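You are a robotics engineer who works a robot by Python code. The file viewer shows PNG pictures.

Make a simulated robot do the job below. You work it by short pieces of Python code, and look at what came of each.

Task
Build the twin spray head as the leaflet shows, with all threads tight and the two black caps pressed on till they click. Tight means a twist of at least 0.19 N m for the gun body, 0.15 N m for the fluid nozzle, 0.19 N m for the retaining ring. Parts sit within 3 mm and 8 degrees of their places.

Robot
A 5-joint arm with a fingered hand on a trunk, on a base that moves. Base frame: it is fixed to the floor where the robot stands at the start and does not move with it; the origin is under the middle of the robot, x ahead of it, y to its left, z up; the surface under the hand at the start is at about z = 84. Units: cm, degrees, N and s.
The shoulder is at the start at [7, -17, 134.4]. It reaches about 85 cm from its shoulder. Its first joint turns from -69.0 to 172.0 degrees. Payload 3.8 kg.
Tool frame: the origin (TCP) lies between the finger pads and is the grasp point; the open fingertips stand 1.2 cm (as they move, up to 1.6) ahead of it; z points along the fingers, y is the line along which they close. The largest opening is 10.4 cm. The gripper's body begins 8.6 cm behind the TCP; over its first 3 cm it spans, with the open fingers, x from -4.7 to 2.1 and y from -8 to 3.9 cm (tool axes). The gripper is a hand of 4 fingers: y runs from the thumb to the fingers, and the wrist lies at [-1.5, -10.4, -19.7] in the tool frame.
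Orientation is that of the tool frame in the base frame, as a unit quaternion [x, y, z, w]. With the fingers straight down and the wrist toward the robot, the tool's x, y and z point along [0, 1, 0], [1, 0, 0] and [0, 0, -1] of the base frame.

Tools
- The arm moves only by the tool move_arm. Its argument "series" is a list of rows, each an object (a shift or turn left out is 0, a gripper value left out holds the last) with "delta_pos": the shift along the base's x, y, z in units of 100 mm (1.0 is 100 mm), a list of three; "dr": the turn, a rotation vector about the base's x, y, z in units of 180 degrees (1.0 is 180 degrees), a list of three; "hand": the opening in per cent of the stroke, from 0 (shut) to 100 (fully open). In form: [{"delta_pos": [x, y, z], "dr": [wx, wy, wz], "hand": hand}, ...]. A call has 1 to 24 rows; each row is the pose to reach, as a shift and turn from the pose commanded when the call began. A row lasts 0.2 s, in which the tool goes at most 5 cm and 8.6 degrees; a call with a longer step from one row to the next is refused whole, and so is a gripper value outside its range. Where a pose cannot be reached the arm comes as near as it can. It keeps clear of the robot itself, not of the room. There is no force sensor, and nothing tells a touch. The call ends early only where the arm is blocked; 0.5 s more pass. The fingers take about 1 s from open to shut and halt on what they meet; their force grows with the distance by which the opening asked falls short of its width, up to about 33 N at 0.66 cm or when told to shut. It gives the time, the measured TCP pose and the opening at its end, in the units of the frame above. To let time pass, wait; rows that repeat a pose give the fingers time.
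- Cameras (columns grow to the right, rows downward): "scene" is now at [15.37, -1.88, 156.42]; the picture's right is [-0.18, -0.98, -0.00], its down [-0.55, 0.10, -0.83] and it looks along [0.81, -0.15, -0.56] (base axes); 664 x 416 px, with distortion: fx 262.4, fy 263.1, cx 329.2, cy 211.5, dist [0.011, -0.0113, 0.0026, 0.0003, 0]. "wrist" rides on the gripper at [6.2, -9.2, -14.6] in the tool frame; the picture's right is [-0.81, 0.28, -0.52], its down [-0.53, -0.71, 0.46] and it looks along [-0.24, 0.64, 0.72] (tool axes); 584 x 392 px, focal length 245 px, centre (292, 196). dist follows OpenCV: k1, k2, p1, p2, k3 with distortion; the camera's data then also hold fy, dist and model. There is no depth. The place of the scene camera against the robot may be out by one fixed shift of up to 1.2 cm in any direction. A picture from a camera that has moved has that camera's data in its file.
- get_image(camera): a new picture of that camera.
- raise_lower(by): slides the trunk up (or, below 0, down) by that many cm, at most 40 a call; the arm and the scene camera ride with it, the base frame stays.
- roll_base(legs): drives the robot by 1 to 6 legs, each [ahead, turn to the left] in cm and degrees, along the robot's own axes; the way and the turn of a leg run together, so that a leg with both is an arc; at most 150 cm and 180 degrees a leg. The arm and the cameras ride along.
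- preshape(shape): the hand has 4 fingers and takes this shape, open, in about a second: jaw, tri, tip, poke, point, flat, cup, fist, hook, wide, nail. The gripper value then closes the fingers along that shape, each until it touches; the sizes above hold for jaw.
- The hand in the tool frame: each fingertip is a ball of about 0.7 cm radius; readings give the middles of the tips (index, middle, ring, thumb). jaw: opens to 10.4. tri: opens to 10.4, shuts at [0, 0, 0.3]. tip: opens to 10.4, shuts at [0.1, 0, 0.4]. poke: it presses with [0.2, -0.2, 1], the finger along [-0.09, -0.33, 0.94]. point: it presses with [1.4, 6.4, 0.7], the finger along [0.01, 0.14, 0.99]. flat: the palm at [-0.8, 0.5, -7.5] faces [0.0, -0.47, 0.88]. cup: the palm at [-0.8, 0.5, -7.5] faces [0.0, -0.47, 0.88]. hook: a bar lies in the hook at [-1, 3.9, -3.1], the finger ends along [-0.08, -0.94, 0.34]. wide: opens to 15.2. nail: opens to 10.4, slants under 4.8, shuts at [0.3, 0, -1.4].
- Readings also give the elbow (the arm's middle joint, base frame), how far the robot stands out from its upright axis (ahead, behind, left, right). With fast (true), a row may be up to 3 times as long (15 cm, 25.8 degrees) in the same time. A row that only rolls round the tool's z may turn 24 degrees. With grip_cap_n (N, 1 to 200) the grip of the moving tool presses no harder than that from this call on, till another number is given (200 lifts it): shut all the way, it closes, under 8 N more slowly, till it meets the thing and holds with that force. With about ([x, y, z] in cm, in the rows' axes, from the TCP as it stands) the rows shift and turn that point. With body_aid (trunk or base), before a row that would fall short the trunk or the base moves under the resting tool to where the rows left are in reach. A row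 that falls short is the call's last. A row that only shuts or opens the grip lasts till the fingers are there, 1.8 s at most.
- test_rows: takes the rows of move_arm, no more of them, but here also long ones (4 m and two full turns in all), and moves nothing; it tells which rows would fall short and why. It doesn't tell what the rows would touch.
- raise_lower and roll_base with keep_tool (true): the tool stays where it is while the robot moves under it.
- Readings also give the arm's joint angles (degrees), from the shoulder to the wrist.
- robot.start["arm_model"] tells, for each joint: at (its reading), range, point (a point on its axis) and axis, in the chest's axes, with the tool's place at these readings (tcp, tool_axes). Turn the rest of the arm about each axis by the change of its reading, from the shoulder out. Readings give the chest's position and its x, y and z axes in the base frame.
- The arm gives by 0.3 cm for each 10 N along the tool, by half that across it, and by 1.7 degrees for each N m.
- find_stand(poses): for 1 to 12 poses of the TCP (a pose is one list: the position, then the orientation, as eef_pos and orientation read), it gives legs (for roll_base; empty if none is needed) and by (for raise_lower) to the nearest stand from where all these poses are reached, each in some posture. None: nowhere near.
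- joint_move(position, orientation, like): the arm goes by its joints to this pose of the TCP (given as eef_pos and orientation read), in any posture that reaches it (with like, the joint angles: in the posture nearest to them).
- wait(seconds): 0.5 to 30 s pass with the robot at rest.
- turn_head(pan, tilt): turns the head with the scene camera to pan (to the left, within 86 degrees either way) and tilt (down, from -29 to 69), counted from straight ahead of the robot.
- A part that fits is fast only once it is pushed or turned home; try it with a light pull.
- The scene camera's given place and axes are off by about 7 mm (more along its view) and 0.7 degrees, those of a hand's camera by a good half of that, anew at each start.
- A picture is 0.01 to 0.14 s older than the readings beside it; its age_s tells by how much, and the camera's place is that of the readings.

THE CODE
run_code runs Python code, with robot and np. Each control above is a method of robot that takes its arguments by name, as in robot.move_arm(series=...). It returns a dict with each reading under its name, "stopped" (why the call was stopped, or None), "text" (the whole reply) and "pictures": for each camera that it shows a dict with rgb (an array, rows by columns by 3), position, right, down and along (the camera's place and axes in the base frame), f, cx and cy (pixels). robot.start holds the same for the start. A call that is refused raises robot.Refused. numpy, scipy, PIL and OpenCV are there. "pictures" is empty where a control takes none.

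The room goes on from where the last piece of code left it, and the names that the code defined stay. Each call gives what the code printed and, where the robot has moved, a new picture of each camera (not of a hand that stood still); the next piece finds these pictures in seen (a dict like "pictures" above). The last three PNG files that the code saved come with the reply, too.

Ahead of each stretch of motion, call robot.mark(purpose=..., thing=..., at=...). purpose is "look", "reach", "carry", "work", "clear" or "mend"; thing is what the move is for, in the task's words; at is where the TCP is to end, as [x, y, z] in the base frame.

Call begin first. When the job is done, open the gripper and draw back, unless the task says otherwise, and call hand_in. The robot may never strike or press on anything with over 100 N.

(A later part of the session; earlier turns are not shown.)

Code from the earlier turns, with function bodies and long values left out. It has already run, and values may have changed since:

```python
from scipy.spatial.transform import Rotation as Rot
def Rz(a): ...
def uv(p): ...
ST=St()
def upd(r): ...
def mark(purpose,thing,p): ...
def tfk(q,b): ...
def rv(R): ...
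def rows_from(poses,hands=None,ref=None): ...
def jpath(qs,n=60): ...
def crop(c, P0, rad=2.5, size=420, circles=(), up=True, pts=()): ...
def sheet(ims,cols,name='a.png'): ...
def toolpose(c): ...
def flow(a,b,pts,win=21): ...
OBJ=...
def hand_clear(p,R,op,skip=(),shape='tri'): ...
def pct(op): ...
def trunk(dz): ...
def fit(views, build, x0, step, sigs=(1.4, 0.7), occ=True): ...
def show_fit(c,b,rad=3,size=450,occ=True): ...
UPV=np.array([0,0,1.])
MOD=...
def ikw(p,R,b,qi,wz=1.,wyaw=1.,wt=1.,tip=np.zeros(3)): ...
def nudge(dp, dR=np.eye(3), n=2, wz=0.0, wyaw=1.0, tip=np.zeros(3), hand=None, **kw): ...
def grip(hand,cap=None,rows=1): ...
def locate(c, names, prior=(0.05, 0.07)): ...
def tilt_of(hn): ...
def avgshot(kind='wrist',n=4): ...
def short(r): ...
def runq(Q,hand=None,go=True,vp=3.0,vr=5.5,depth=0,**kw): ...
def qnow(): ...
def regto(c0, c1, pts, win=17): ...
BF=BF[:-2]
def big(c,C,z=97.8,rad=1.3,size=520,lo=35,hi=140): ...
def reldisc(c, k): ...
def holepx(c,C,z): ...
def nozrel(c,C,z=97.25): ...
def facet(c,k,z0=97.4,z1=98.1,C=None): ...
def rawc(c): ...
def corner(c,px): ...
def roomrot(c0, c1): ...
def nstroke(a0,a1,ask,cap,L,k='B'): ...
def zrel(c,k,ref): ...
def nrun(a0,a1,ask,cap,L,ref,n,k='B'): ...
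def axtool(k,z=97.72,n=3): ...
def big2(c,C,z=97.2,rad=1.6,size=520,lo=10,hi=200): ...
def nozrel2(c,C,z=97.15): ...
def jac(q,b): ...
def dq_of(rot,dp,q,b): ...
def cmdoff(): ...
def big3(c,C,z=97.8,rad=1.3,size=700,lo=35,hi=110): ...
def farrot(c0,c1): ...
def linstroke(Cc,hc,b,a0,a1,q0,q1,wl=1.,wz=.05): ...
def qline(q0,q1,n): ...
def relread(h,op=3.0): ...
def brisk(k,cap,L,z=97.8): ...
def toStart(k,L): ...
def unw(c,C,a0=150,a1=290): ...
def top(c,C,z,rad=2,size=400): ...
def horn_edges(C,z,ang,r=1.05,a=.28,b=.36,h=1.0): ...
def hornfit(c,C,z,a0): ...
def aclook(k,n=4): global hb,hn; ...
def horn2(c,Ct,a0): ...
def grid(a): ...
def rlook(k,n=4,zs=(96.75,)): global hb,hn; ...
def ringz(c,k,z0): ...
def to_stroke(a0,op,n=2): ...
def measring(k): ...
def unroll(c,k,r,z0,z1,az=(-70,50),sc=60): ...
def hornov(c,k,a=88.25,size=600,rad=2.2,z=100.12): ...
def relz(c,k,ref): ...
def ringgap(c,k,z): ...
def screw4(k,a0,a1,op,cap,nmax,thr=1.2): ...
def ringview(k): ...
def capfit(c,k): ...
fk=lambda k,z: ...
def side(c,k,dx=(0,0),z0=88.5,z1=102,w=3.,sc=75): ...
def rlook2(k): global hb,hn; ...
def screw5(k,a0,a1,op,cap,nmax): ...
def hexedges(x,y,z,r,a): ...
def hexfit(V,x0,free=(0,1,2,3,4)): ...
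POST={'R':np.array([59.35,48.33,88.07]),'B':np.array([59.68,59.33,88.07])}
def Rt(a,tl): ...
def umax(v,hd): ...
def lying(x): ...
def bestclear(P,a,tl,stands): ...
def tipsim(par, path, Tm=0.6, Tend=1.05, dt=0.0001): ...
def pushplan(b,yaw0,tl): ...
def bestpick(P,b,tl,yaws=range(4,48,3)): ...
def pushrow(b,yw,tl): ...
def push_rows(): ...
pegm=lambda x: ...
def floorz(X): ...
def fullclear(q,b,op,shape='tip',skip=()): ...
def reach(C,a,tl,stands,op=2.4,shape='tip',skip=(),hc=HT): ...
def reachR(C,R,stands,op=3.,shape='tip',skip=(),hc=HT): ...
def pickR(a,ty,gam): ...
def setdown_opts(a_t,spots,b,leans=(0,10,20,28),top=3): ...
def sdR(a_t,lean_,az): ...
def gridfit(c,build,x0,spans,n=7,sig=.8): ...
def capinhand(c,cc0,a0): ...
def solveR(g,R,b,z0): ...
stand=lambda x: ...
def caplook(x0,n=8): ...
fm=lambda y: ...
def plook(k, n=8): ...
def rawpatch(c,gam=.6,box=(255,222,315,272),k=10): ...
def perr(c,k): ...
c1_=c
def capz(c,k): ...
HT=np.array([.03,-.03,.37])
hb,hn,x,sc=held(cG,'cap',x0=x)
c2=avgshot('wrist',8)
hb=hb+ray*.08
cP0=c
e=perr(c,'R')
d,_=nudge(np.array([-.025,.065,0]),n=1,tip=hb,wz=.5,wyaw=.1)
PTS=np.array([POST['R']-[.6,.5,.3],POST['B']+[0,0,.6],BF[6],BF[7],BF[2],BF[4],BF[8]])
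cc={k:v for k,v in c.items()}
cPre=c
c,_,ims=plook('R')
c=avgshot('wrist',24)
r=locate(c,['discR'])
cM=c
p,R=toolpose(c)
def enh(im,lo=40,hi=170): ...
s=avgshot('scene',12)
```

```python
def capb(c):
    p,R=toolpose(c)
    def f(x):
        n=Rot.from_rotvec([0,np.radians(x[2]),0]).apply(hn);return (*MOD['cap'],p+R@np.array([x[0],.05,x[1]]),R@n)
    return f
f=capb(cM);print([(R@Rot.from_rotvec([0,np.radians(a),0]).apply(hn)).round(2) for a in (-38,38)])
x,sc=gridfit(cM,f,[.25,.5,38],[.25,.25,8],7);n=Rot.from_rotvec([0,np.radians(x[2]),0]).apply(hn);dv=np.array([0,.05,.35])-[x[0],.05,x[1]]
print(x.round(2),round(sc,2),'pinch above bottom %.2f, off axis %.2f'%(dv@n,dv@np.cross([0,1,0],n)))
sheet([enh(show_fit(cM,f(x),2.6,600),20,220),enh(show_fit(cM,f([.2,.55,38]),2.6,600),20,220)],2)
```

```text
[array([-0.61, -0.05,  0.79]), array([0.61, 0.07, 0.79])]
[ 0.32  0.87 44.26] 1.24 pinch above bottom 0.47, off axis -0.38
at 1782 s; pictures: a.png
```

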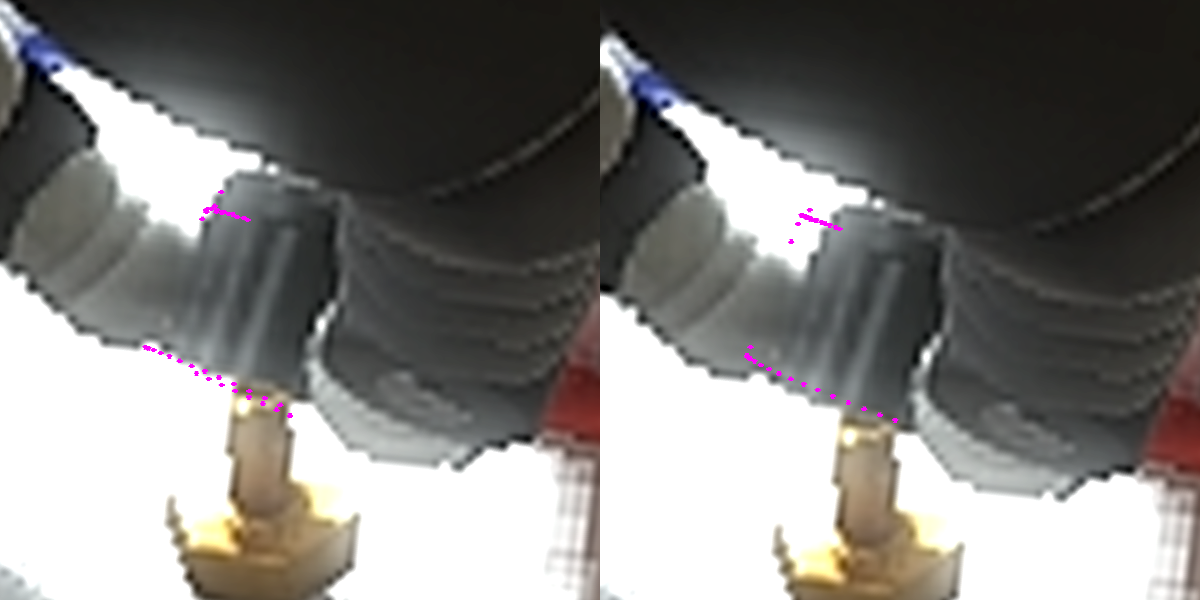

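```python
SPOT=np.array([59.7,53.2,87.52]);mark('mend','black cap',SPOT+[0,0,1.1])
trunk(1.0);c=avgshot('wrist',16);print(ST.op,ST.tips[[0,3]].round(2).tolist())
sheet([enh(rawpatch(x_,gam=1,box=(250,222,315,272),k=9),20,200) for x_ in (cM,c)],2)
p,R=toolpose(c);pin_=p+R@HT
q0_=qnow();p0,R0_=tfk(q0_,ST.b);dp=np.r_[SPOT[:2]-pin_[:2],0];q1=ikw(p0+R0_@HT+dp,R0_,ST.b,q0_,0.,1.,tip=HT);p1,R1_=tfk(q1,ST.b);dz=(p1+R1_@HT-p0-R0_@HT)[2]
print(pin_.round(2),dp.round(2),q1.round(1),'dz',round(dz,2),np.degrees(rv(R1_@R0_.T)).round(1))
bb=ST.b+[0,0,0,SPOT[2]+.8-pin_[2]-dz];print(fullclear(q1,bb,3.2).round(2),hand_clear(*tfk(q1,bb),3.2,(),'tip'),hand_clear(*tfk(q1,bb),2.2,(),'tip'))
```

```text
1.57 [[-0.01, 1.51, 0.41], [0.15, -1.4, 0.32]]
[59.44 48.26 90.62] [0.26 4.94 0.  ] [-58.  121.1 105.1 -36.7 104.7] dz 1.03 [0. 0. 0.]
[7.41 1.15 7.06 1.54] (np.float64(1.5371613083648341), 'capOnB') (np.float64(1.9661902328102119), 'capOnB')
at 1783 s; pictures: scene, wrist, a.png
```

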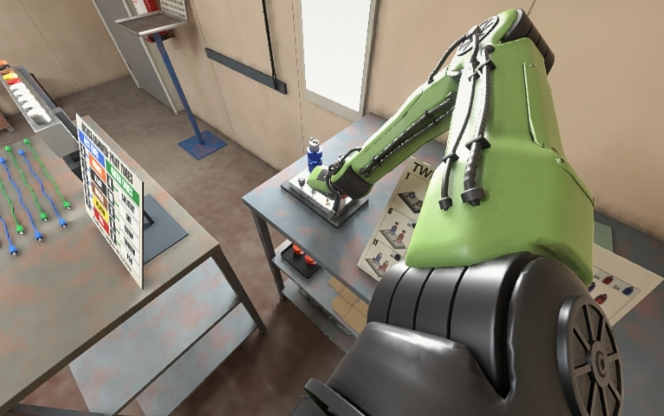

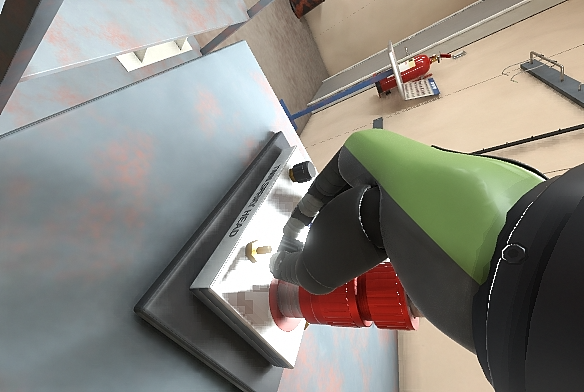

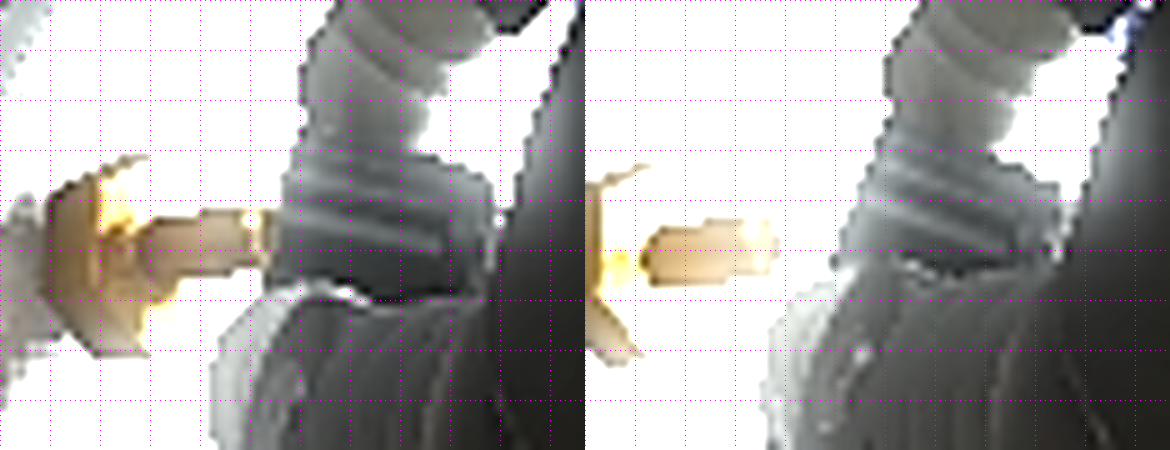

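```python
dR=Rot.from_rotvec(-np.radians(10)*R0_[:,1]).as_matrix();print('cap axis after',(dR@R0_@Rot.from_rotvec([0,np.radians(48),0]).apply(hn)).round(2))
q1=ikw(p0+R0_@HT+dp,dR@R0_,ST.b,q1,0.,1.,tip=HT);p1,R1_=tfk(q1,ST.b);dz=(p1+R1_@HT-p0-R0_@HT)[2];bb=ST.b+[0,0,0,SPOT[2]+.75-pin_[2]-dz];fc=fullclear(q1,bb,3.2);print(q1.round(1),round(dz,2),fc.round(2))
Q=jpath([q0_,q1],7);zz=[(tfk(q,ST.b)[0]+tfk(q,ST.b)[1]@HT-p0-R0_@HT)[2] for q in Q];print(np.round(zz,2))
assert (dR@R0_@Rot.from_rotvec([0,np.radians(48),0]).apply(hn))[2]>.74 and fc.min()>.4 and min(zz)>-.15
upd(robot.move_arm(series=rows_from([tfk(q,ST.b) for q in Q[[2,4,6]]],None,(p0,R0_))));print(ST.r['stopped'],short(ST.r))
trunk(SPOT[2]+1.65-(ST.p+ST.R@HT)[2])
c=avgshot('wrist',12);r=locate(c,['discR','discB']);p,R=toolpose(c);print(r[0],r[1].round(2),ST.op,'pinch',(p+R@HT).round(2))
sheet([enh(rawpatch(c,gam=1,box=(250,222,315,272),k=10),20,220)[:500,:600],enh(crop(c,p+R@HT,2.6,600),20,220)[:500]],2)
```

```text
cap axis after [0.61 0.07 0.79]
[-67.8 130.7 105.8 -50.8 110.9] -0.67 [8.64 0.95 9.24 1.62]
[-0.    0.02  0.02 -0.02 -0.13 -0.34 -0.67]
Traceback (most recent call last):
  File "code445", line 4, in <module>
    assert (dR@R0_@Rot.from_rotvec([0,np.radians(48),0]).apply(hn))[2]>.74 and fc.min()>.4 and min(zz)>-.15
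           ^^^^^^^^^^^^^^^^^^^^^^^^^^^^^^^^^^^^^^^^^^^^^^^^^^^^^^^^^^^^^^^^^^^^^^^^^^^^^^^^^^^^^^^^^^^^^^^^
AssertionError
at 1783 s; pictures: none, as the robot has not moved
```

```python
dR=Rz(6)@Rot.from_rotvec(-np.radians(9)*R0_[:,1]).as_matrix()
q1=ikw(p0+R0_@HT+dp,dR@R0_,ST.b,q0_+[-5,15,-8,0,10],0.,1.,tip=HT);p1,R1_=tfk(q1,ST.b);dz=(p1+R1_@HT-p0-R0_@HT)[2];bb=ST.b+[0,0,0,SPOT[2]+.75-pin_[2]-dz];fc=fullclear(q1,bb,3.2);print(q1.round(1),round(dz,2),fc.round(2))
Q=jpath([q0_,q1],7);zz=[(tfk(q,ST.b)[0]+tfk(q,ST.b)[1]@HT-p0-R0_@HT)[2] for q in Q];print(np.round(zz,2))
up_=max(0,-min(zz)-.15);print('rise first',up_)
assert q1[0]>-64.5 and fc.min()>.4 and up_<2.5
if up_>.05: trunk(up_)
upd(robot.move_arm(series=rows_from([tfk(q,ST.b) for q in Q[[2,4,6]]],None,tfk(q0_,ST.b))));print(ST.r['stopped'],short(ST.r))
trunk(SPOT[2]+1.65-(ST.p+ST.R@HT)[2])
c=avgshot('wrist',12);r=locate(c,['discR','discB']);p,R=toolpose(c);print(r[0],r[1].round(2),ST.op,'pinch',(p+R@HT).round(2))
sheet([enh(rawpatch(c,gam=1,box=(250,222,315,272),k=10),20,220)[:500,:600],enh(crop(c,p+R@HT,2.6,600),20,220)[:500]],2)
```

```text
[-53.6 118.2 110.5 -44.   91.2] 3.68 [6.65 0.97 8.3  1.86]
[-0.    0.6   1.2   1.81  2.43  3.05  3.68]
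rise first 0
None []
[] [0. 0. 0. 0. 0. 0.] 1.72 pinch [59.7  53.16 89.26]
at 1786 s; pictures: scene, wrist, a.png
```

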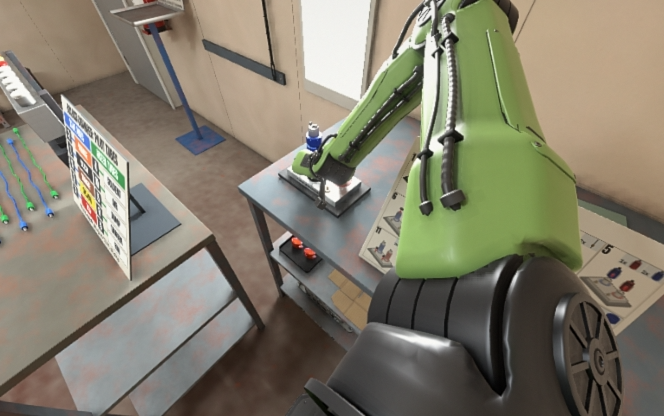

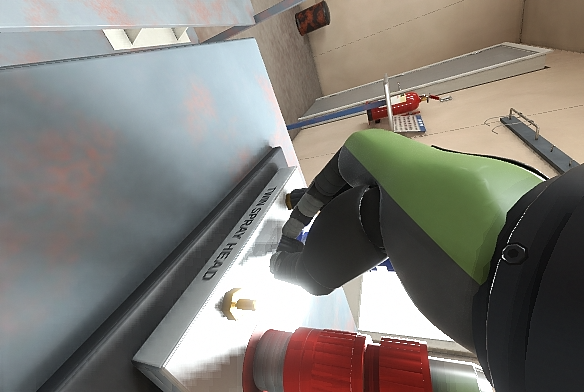

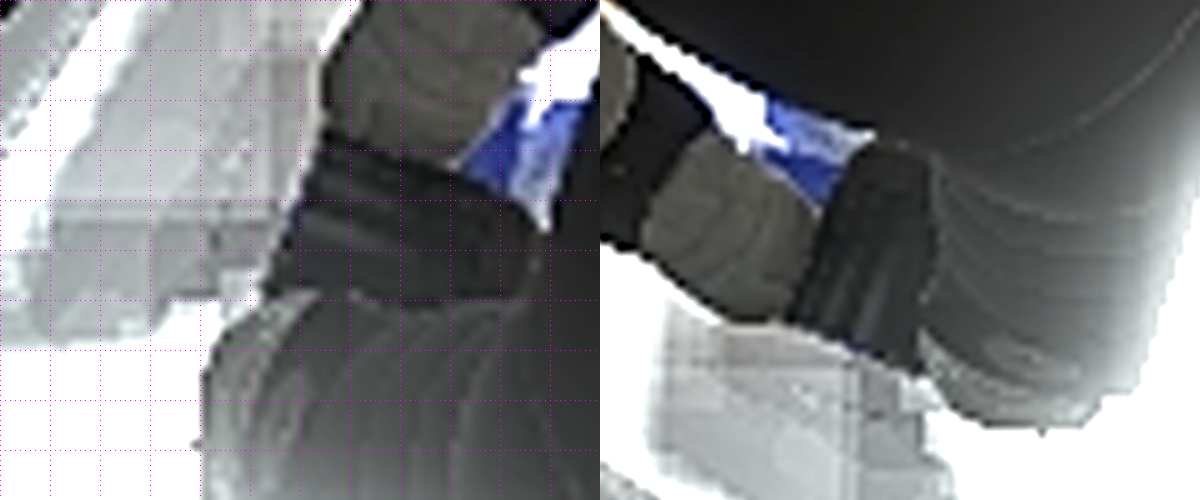

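```python
cQ=c;trunk(-.88)
c=avgshot('wrist',12);p,R=toolpose(c);print(ST.op,'pinch',(p+R@HT).round(2),ST.tips[[0,3]].round(2).tolist())
sheet([enh(rawpatch(c,gam=1,box=(250,222,315,272),k=10),20,220)[:500,:600],enh(crop(c,p+R@HT,2.6,600),20,220)[:500]],2)
```

```text
1.72 pinch [59.74 53.22 88.36] [[0.09, 1.44, 0.4], [0.0, -1.28, 0.27]]
at 1786 s; pictures: scene, wrist, a.png
```

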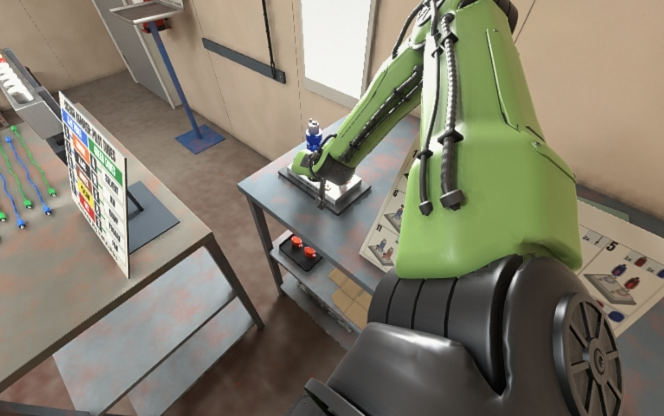

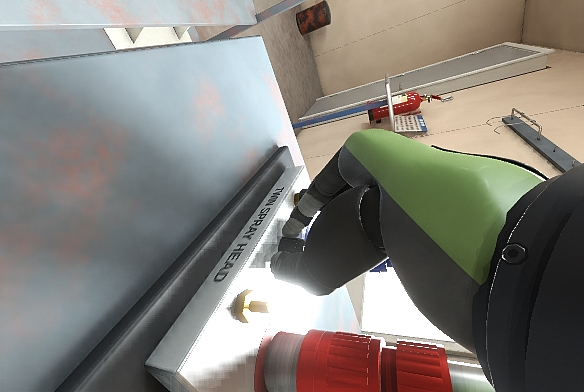

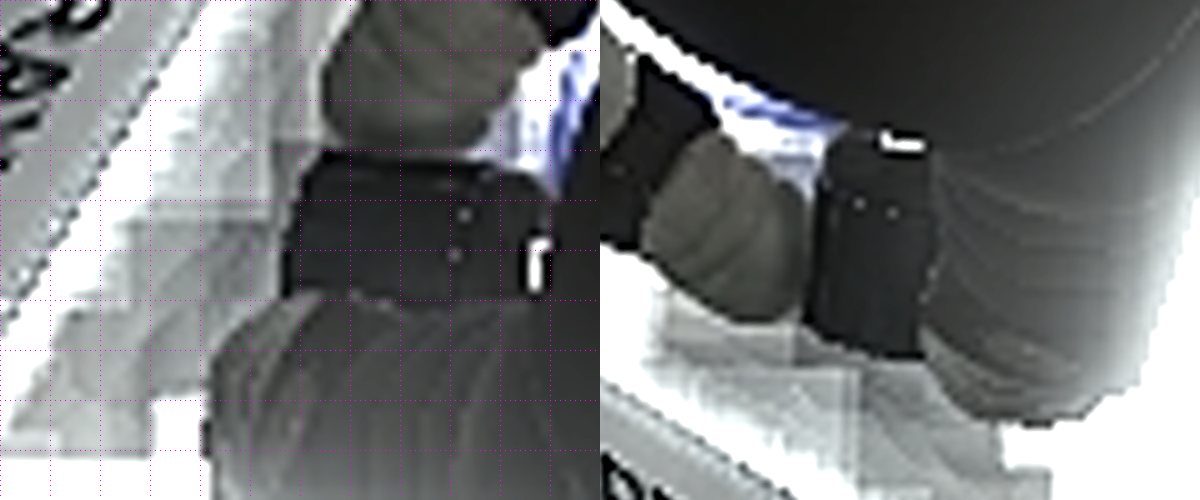

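```python
grip(pct(3.2),None,2)
c=avgshot('wrist',12);p,R=toolpose(c);standP=lambda x:(*MOD['cap'],np.r_[x[:2],87.52],UPV)
x,sc=gridfit(c,standP,(p+R@HT)[:2]+[.6,0],[.9,.7],11);print(x.round(2),round(sc,2),(p+R@HT).round(2))
sheet([enh(show_fit(c,standP(x),3,600),20,220),enh(crop(c,np.r_[x,88.4],3,600),20,220)],2)
```

```text
[60.28 53.57] 1.12 [59.71 53.22 88.38]
at 1788 s; pictures: scene, wrist, a.png
```

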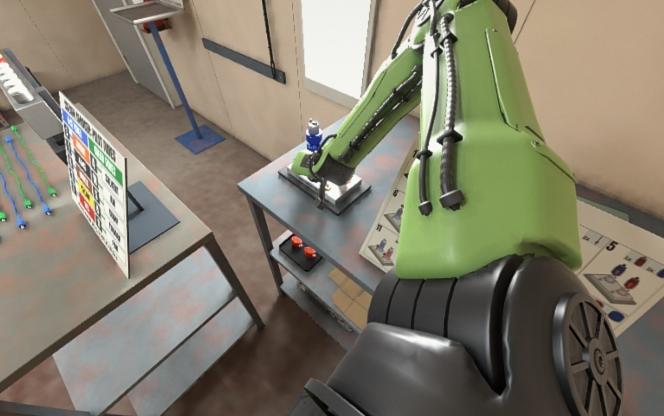

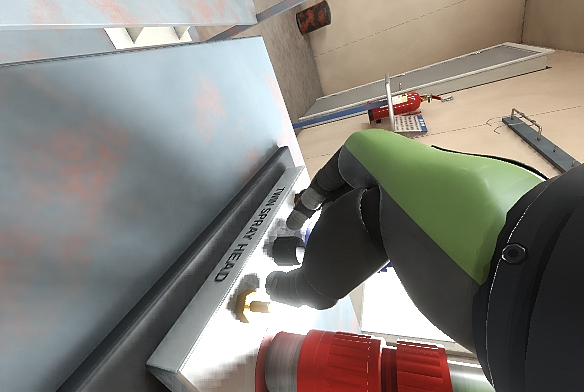

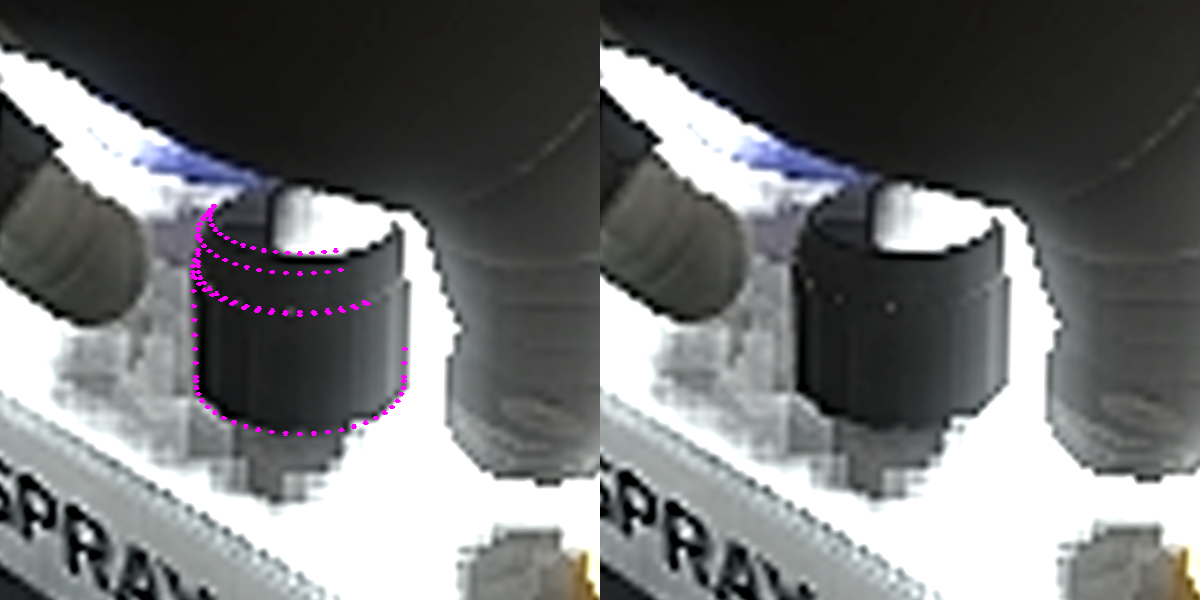

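```python
OBJ['capB']=('cap',x[0],x[1],87.52);b0=tuple(ST.b[:3]);C=np.r_[x,87.52+.88];print(ST.b,ST.q)
for ty in (-13,-16):
  for a in (92,97,102,107):
    r1=[o for o in reachR(C,Rt(a,(0,ty)),[b0],op=3.1,skip=['capB']) if o[3][0]<-30];r2=[o for o in reachR(POST['R']+[0,0,.88],Rt(a,(0,ty)),[b0],op=2.4,skip=['capB']) if o[3][0]<-30]
    print(ty,a,[o[2:] for o in r1],[o[2:] for o in r2])
```

```text
[ 13.13   3.05  92.7  122.24] [-54.  118.7 110.6 -44.4  91.8]
-13 92 [(126.4, [-59, 120, 96, -18, 113], [6.9, 1.6, 4.4, 0.8])] [(129.2, [-56, 110, 104, -25, 103], [4.0, 2.6, 8.1, 1.2])]
-13 97 [(125.5, [-56, 117, 96, -14, 106], [5.9, 1.6, 4.0, 1.0])] [(129.0, [-54, 107, 103, -21, 96], [3.2, 2.6, 7.7, 1.3])]
-13 102 [(124.9, [-53, 115, 95, -10, 100], [5.0, 1.6, 3.6, 1.1])] [(129.0, [-53, 105, 102, -17, 89], [2.4, 2.6, 7.3, 1.4])]
-13 107 [(124.4, [-52, 113, 94, -5, 94], [4.2, 1.6, 3.2, 0.9])] [(128.9, [-51, 103, 100, -12, 84], [1.7, 2.6, 7.0, 1.5])]
-16 92 [(126.8, [-60, 122, 97, -23, 114], [7.6, 1.5, 5.0, 0.8])] [(129.1, [-57, 111, 106, -30, 103], [4.5, 2.5, 8.5, 1.5])]
-16 97 [(125.7, [-57, 118, 97, -19, 106], [6.4, 1.5, 4.5, 1.0])] [(128.8, [-54, 108, 105, -26, 95], [3.7, 2.5, 8.2, 1.5])]
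-16 102 [(125.0, [-54, 116, 97, -14, 99], [5.4, 1.5, 4.0, 1.1])] [(128.7, [-52, 105, 104, -21, 88], [2.9, 2.5, 7.9, 1.6])]
-16 107 [(124.5, [-52, 114, 96, -10, 93], [4.4, 1.5, 3.6, 1.3])] [(128.8, [-51, 103, 102, -16, 82], [2.0, 2.5, 7.5, 1.7])]
at 1788 s; pictures: none, as the robot has not moved
```

```python
R1=Rt(99,(0,-15));g=C-R1@HT;zt,qg=solveR(g,R1,b0,125.4);zc=zt+2.3;Q=jpath([qnow(),qg]);fc=np.array([fullclear(q,(*b0,zc),3.2) for q in Q]).min(0);print(zt,fc.round(1));assert fc.min()>.3
mark('mend','black cap',g)
trunk(zc-ST.b[3]);assert runq(Q)
def caplookP(x0,n=8,h=.88):
    c=avgshot('wrist',n);p,R=toolpose(c);x,sc=gridfit(c,standP,x0,[.4,.4],7);e=p+R@HT-np.r_[x,87.52+h];print(x.round(2),round(sc,2),'err',e.round(2),'in tool',(R.T@np.r_[e[:2],0]).round(2));return c,x,e,R
c,x,e,R=caplookP(x);sheet([enh(show_fit(c,standP(x),3,600),20,240)],1)
```

```text
125.36933900613306 [6.8 3.9 5.9 1.1]
[60.01 53.4 ] 1.26 err [0.29 0.05 2.28] in tool [-0.29  0.    0.07]
at 1791 s; pictures: scene, wrist, a.png
```

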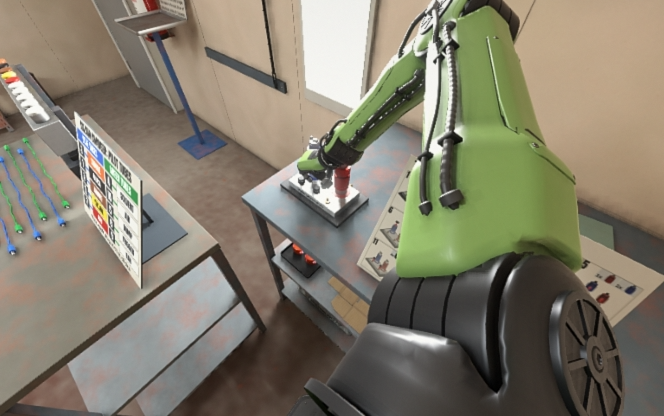

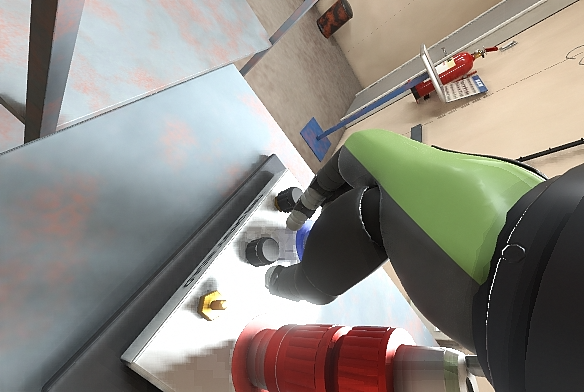

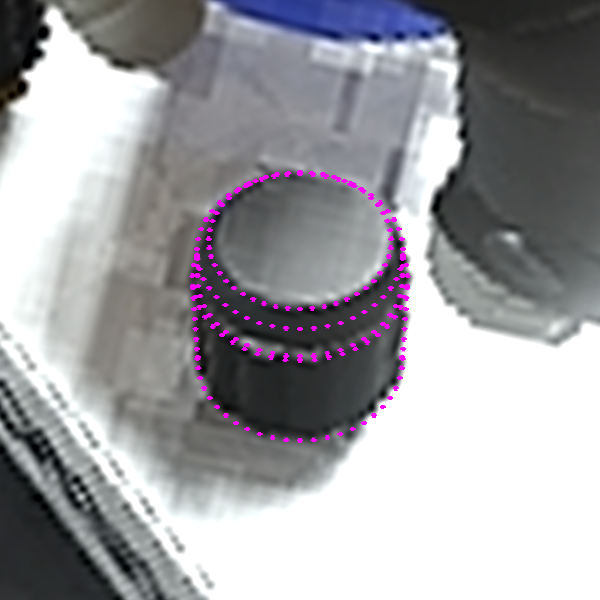

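```python
cAbove=c;xAbove=x.copy()
d,_=nudge(np.r_[-e[:2]*.8,0],n=1,tip=HT,wz=.3,wyaw=.3);trunk(-e[2]-d[2])
c,x,e,R=caplookP(x);ims=[enh(show_fit(c,standP(x),2.5,500),20,240)];et=R.T@np.r_[e[:2],0];cOpen=c;xOpen=x.copy()
if abs(et[0])<.1 and abs(et[1])<.22 and abs(e[2])<.2:
    grip(pct(1.35),6,3);cG,x,e,R=caplookP(x,16);ims+=[enh(show_fit(cG,standP(x),2.5,500),20,240)];print(ST.op,ST.tips[[0,3]].round(2).tolist())
sheet(ims,2)
```

```text
[60.17 53.5 ] 1.18 err [ 0.01 -0.09  0.03] in tool [ 0.   -0.09 -0.  ]
[60.34 53.6 ] 1.0 err [-0.27 -0.23  0.16] in tool [ 0.29 -0.18 -0.08]
1.72 [[0.07, 1.48, 0.38], [-0.02, -1.75, 0.33]]
at 1793 s; pictures: scene, wrist, a.png
```

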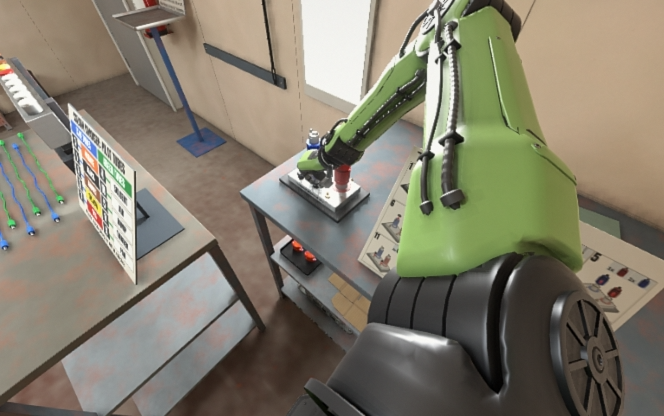

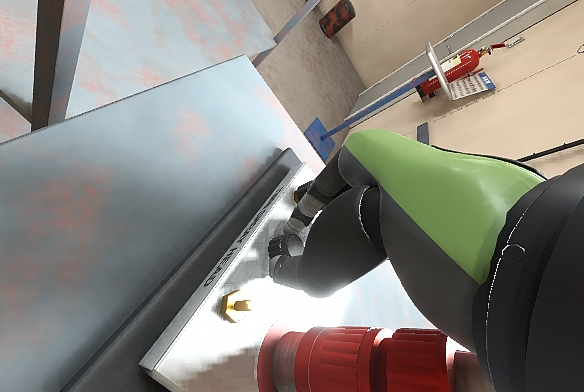

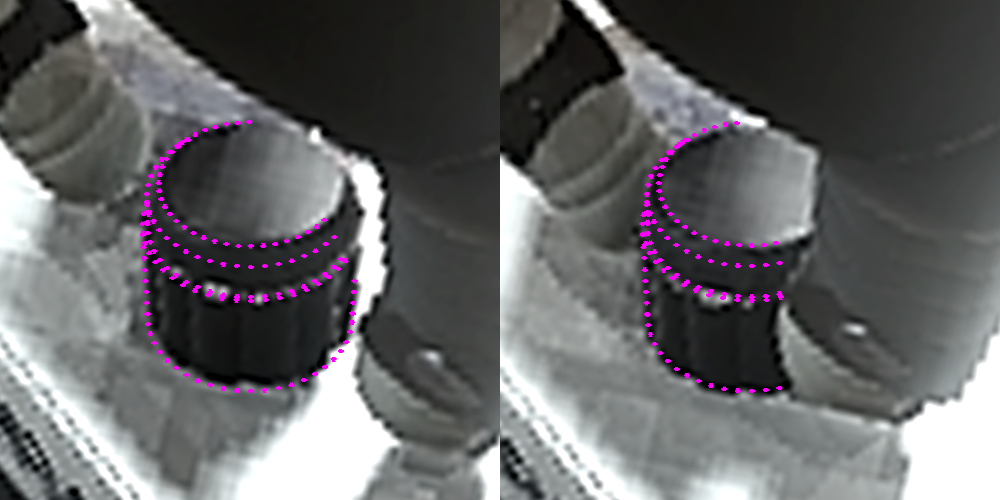

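```python
u0=np.array([[215,270],[240,235],[258,213],[290,150],[142,366],[226,306],[246,57],[85,225]],float);print(flow(cOpen,cG,u0,15).round(2).T)
print('readings',(toolpose(cOpen)[0]).round(2),(toolpose(cG)[0]).round(2))
sheet([rawpatch(x_,box=(255,222,315,277),k=8) for x_ in (cOpen,cG,c1_)],3)
for nm,cc in (('above',cAbove),('open',cOpen),('grip',cG)):
    hx=hexfit([cc],[*POST['R'],.9,-1.5],(0,1))[0];print(nm,'post',hx[:2].round(2),uv(cc['position']).round(2))
```

```text
[[  0.04   0.13  -0.05  -0.14   0.21   0.24   0.06 -14.72]
 [  0.26   0.14   0.32   0.41   0.25   0.25   0.39  70.56]]
readings [60.11 53.43 88.8 ] [60.   53.39 88.92]
above post [59.23 48.28] [ 52.28  43.32 103.69]
open post [59.4  48.34] [ 52.15  43.23 101.41]
grip post [59.36 48.34] [ 52.06  43.2  101.55]
at 1793 s; pictures: a.png
```

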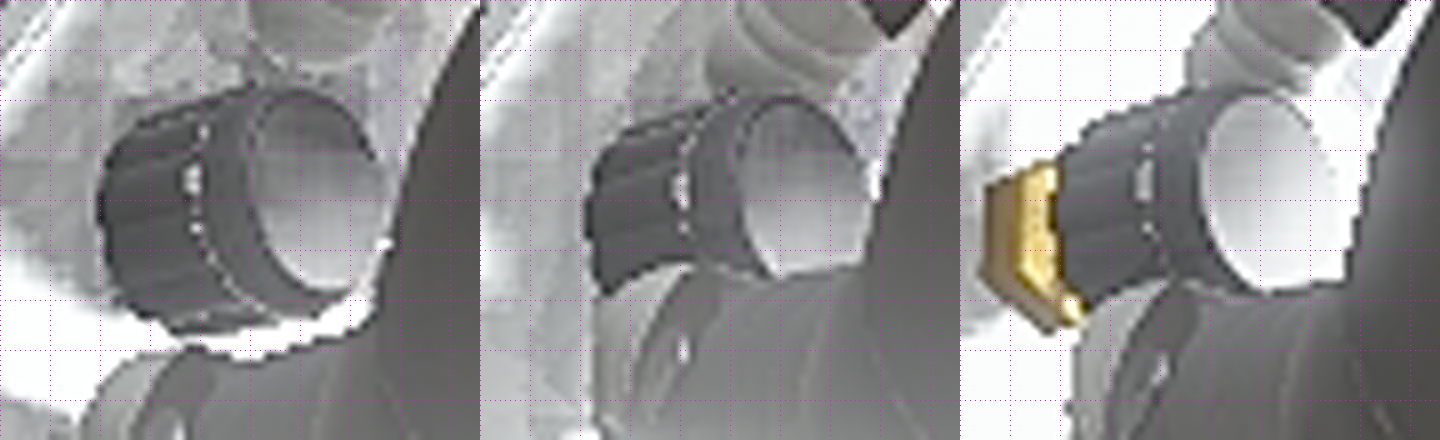

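```python
Rm=Rot.from_matrix([toolpose(cOpen)[1],toolpose(cG)[1],ST.R]).mean().as_matrix();hn=Rm.T@UPV;hb=np.array([-.055,.07,.37])-.94*hn;print(hb.round(2),tilt_of(hn).round(1));OBJ.pop('capB')
b0=tuple(ST.b[:3]);Rp=Rt(99,tilt_of(hn));g=POST['R']-Rp@hb;zt,qg=solveR(g,Rp,b0,128.8);zc=zt+1.72;Q=jpath([qnow(),qg]);fc=np.array([fullclear(q,(*b0,zc),2.2) for q in Q]).min(0)
zz=[(lambda f:(f[0]+f[1]@hb)[2])(tfk(q,(*b0,zc))) for q in Q];print(zt,fc.round(1),round(min(zz),2));assert fc.min()>.5 and min(zz)>89.7
mark('mend','black cap',g)
trunk(zc-ST.b[3]);assert runq(Q)
def postlook(n=16,w=.075):
    # camera shift from the post's hex in the picture together with both pose readings
    c=avgshot('wrist',n);p,R=toolpose(c);hx,sc=hexfit([c],[*POST['R'],.9,-1.5],(0,1));o=uv(c['position']);ray=POST['R']-o;ray/=np.linalg.norm(ray)
    seen_=np.r_[hx[:2],POST['R'][2]];d=POST['R']-seen_;d-=ray*(d@ray);d+=ray*((ST.p-p)@ray)/2
    e=p+d+R@hb-POST['R'];print('post seen',hx[:2].round(2),round(sc,2),'err: picture',(p+R@hb-POST['R']).round(2),'reading',(ST.p+ST.R@hb-POST['R']).round(2),'fused',e.round(2),'op',ST.op)
    im=crop(c,seen_+[0,0,1.2],2.6,600,[(seen_,.9),(seen_,.29),(seen_+[0,0,1.2],.29),(p+R@hb,1.06),(p+R@hb,.3)]);return c,e,im
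c,e,im=postlook();sheet([im,rawpatch(c,box=(245,217,305,277))],2);sheet([rawpatch(x_,box=(255,222,315,277),k=8) for x_ in (cG,c)],2,'c1.png')
```

```text
[0.18 0.07 1.28] [ -0.1 -14.7]
128.87062599581745 [3.8 4.3 8.3 1.5] 89.79
post seen [59.39 48.24] 1.07 err: picture [-0.04 -0.03  1.76] reading [-0.03 -0.09  1.75] fused [-0.09  0.04  1.79] op 1.73
at 1796 s; pictures: scene, wrist, a.png, c1.png
```

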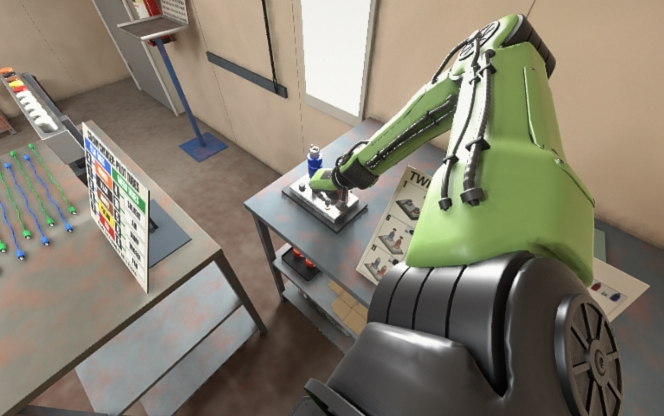

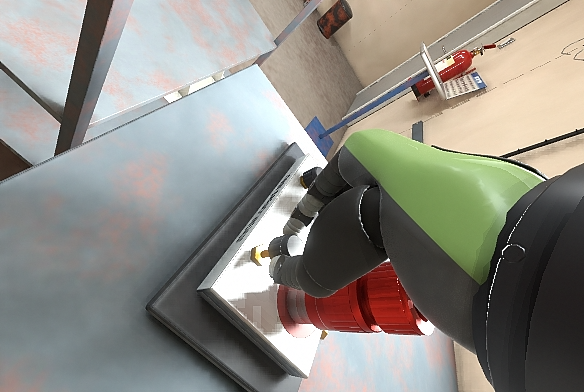

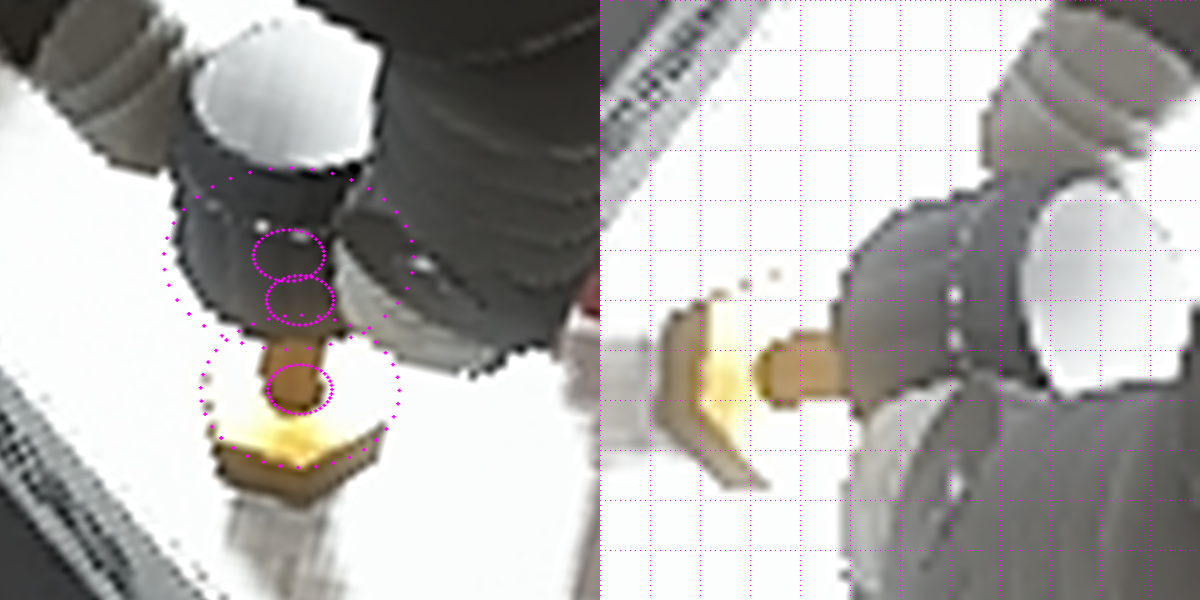

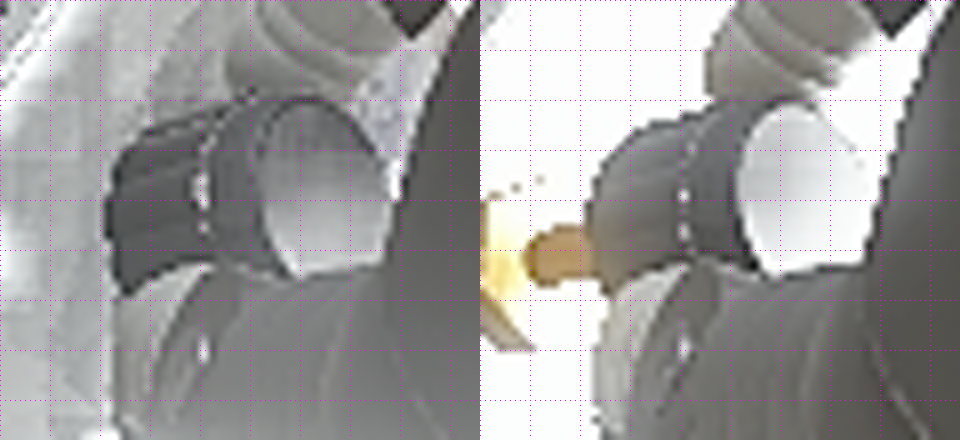

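```python
cH=c;trunk(1.07-e[2]);c,e,im=postlook()
print('cap flow',flow(cH,c,np.array([[287.5,245],[280.5,246],[292,235],[280,266]]),9).round(2).T)
sheet([im,rawpatch(c,box=(245,217,305,277))],2);sheet([rawpatch(x_,box=(255,222,315,277),k=8) for x_ in (cH,c)],2,'c1.png')
```

```text
post seen [59.35 48.45] 1.04 err: picture [ 0.01 -0.    1.06] reading [-0.04 -0.08  0.94] fused [ 0.04 -0.08  1.  ] op 1.72
cap flow [[  3.55  -3.8    0.72  -0.06]
 [-10.25   1.49   0.45   0.01]]
at 1797 s; pictures: scene, wrist, a.png, c1.png
```

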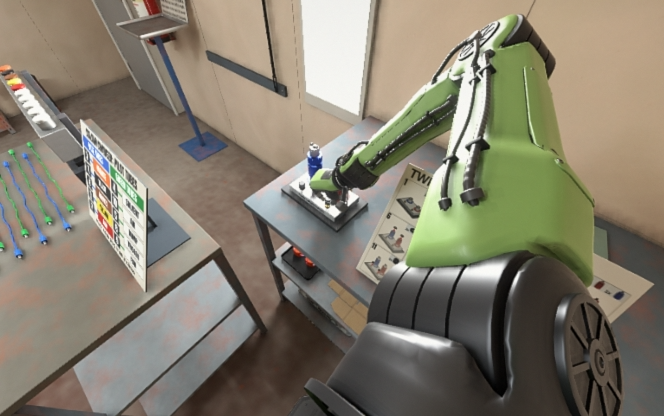

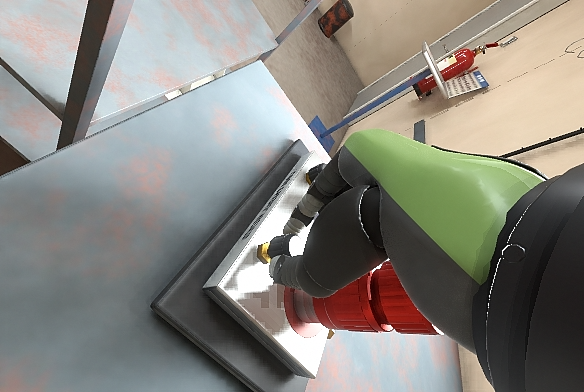

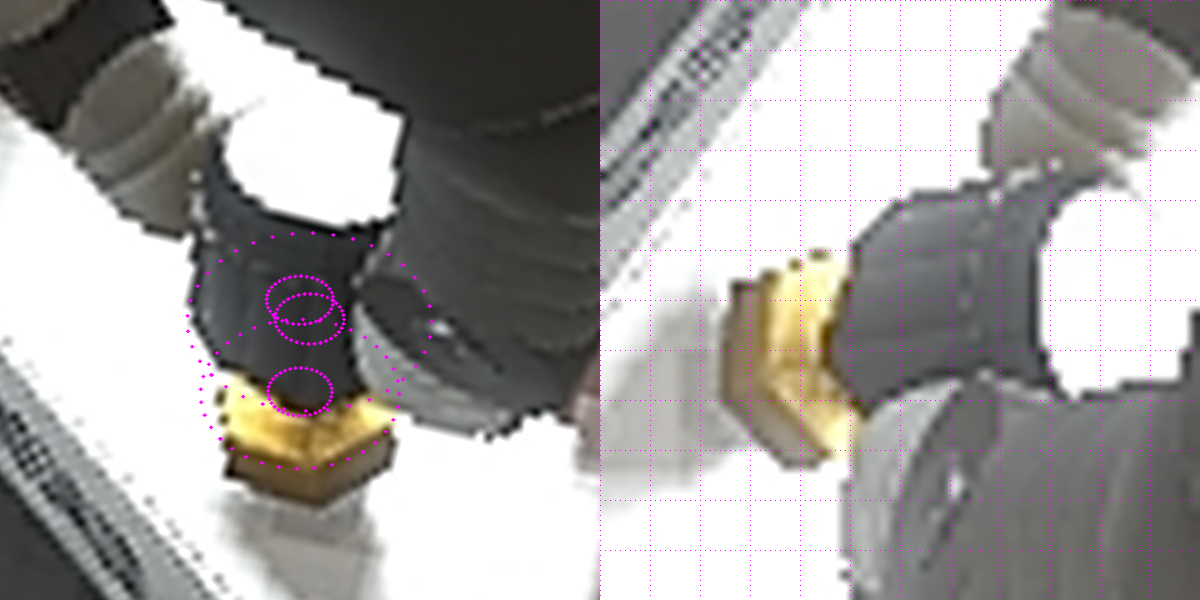

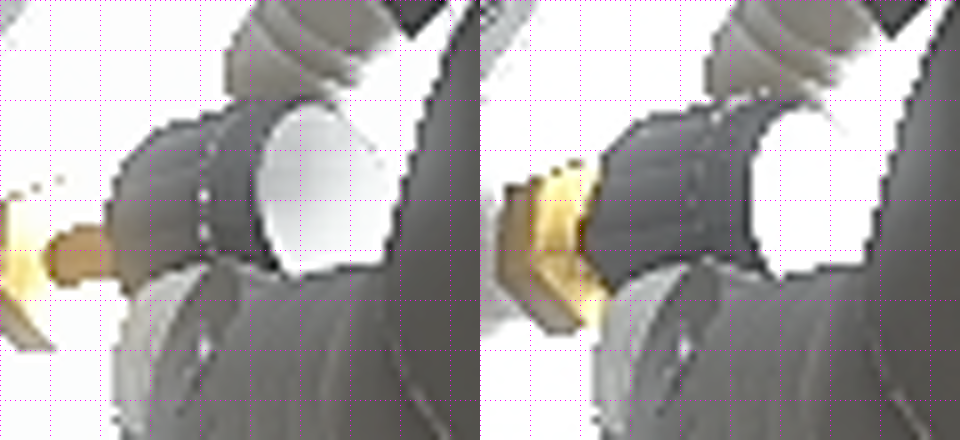

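```python
PIV=np.array([-.055,.07,.37])
def pivb(c):
    p,R=toolpose(c)
    def f(x):
        n=Rot.from_rotvec([0,np.radians(x[0]),0]).apply(hn);return (*MOD['cap'],p+R@(PIV+[x[2],0,0]-(.94-x[1])*n),R@n)
    return f
ims=[]
for cc in (cG,cH,c):
    f=pivb(cc);x,sc=gridfit(cc,lambda y:f([*y,0]),[4,0],[10,.12],9);x3,sc3=fit([cc],f,[*x,0],[1.5,.03,.03],sigs=(.7,));print(x.round(2),round(sc,2),x3.round(2),round(sc3,2));ims.append(enh(show_fit(cc,f([*x,0]),2.2,450),20,240))
sheet(ims,3)
```

```text
[-2.93  0.03] 0.99 [-1.89 -0.05 -0.08] 1.07
[-9.35  0.01] 0.95 [-7.48 -0.03 -0.07] 1.02
[14.99  0.07] 0.91 [10.06  0.03 -0.11] 1.1
at 1797 s; pictures: a.png
```

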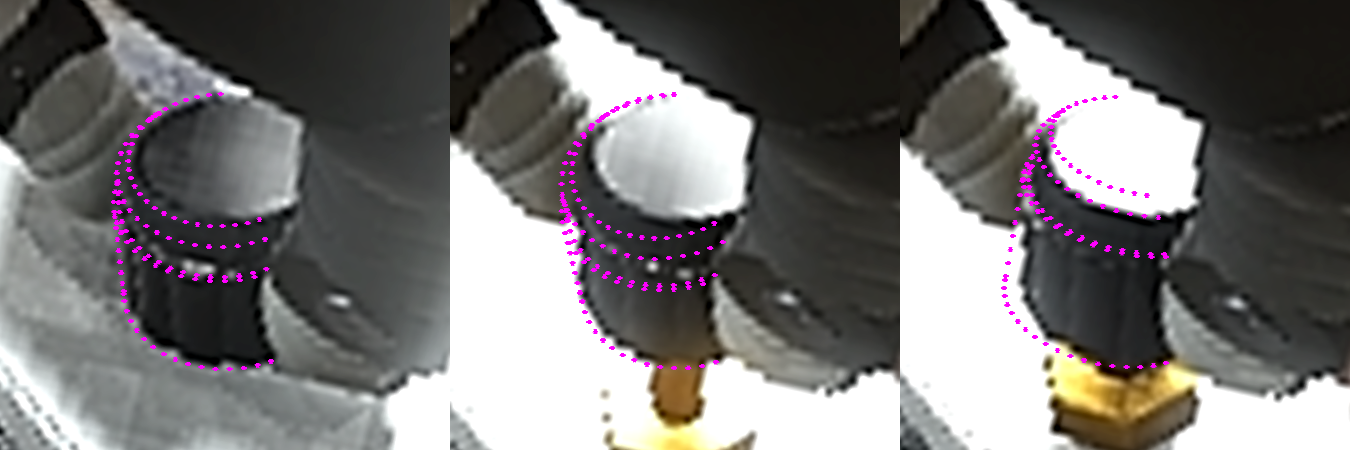

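```python
cH2=c;d,_=nudge(np.array([-.11,-.015,0]),n=1,tip=PIV,wz=1,wyaw=.1);print(d.round(3))
c,e,im=postlook();print('room',roomrot(cH2,c));sheet([rawpatch(x_,box=(250,222,310,277),k=8) for x_ in (cH,cH2,c)],3,'c1.png')
```

```text
[-0.11 -0.02  0.  ]
post seen [59.36 48.41] 1.16 err: picture [-0.1  -0.05  1.09] reading [-0.25  0.04  0.94] fused [-0.07 -0.09  1.02] op 1.72
room (array([0.01, 0.02, 0.02]), array([-0.06, -0.01,  0.01]), 0.16)
at 1797 s; pictures: scene, wrist, c1.png
```

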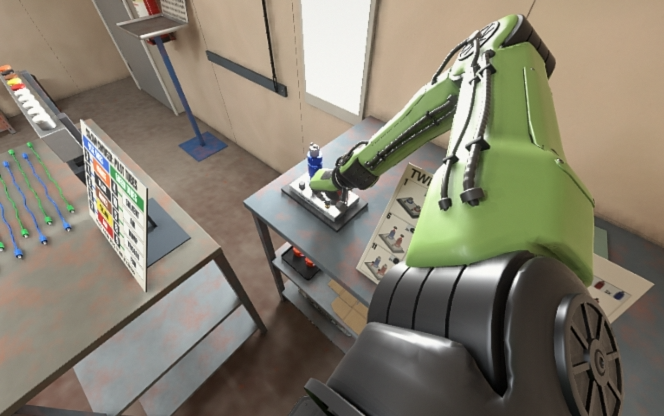

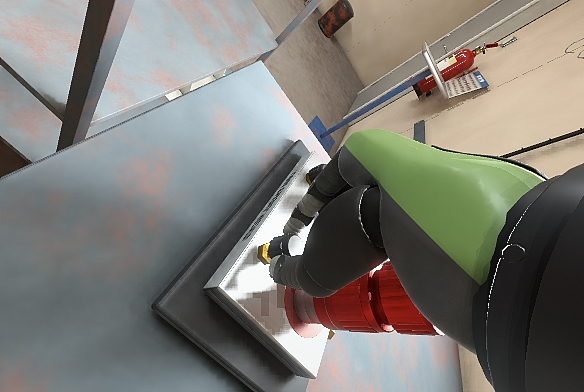

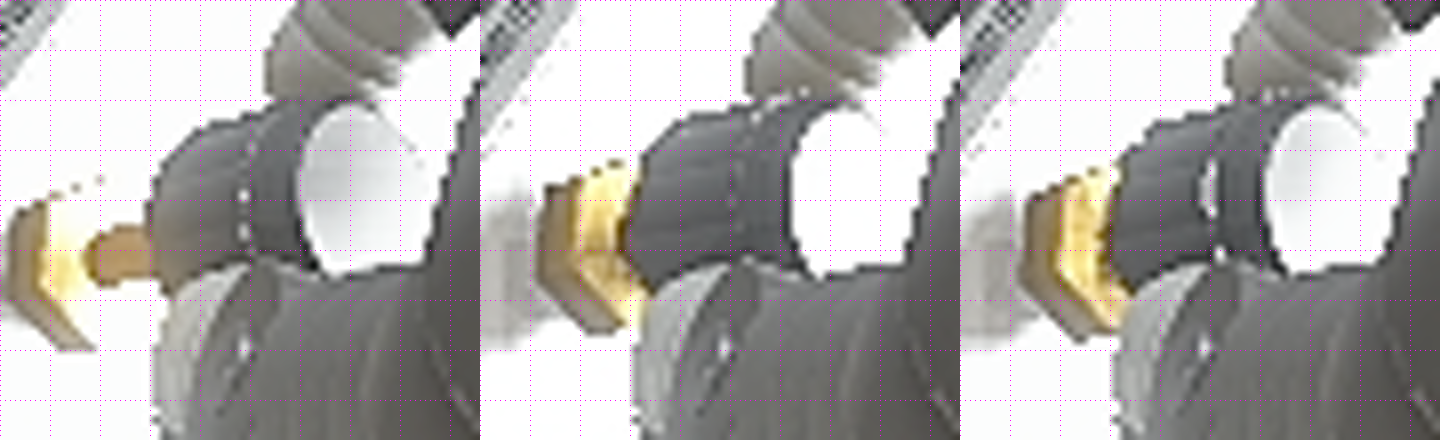

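```python
mark('work','black cap',POST['R']+[0,0,1.25])
cH3=c;trunk(-.4);c,e,im=postlook();print('room',roomrot(cH3,c));sheet([rawpatch(x_,box=(250,222,310,277),k=8) for x_ in (cH,cH3,c)],3,'c1.png')
```

```text
post seen [59.38 48.47] 1.16 err: picture [-0.01  0.02  0.68] reading [-0.18 -0.02  0.65] fused [-0.02 -0.09  0.65] op 1.72
room (array([-0.02,  0.03, -0.02]), array([-0.01,  0.03, -0.35]), 0.21)
at 1798 s; pictures: scene, wrist, c1.png
```

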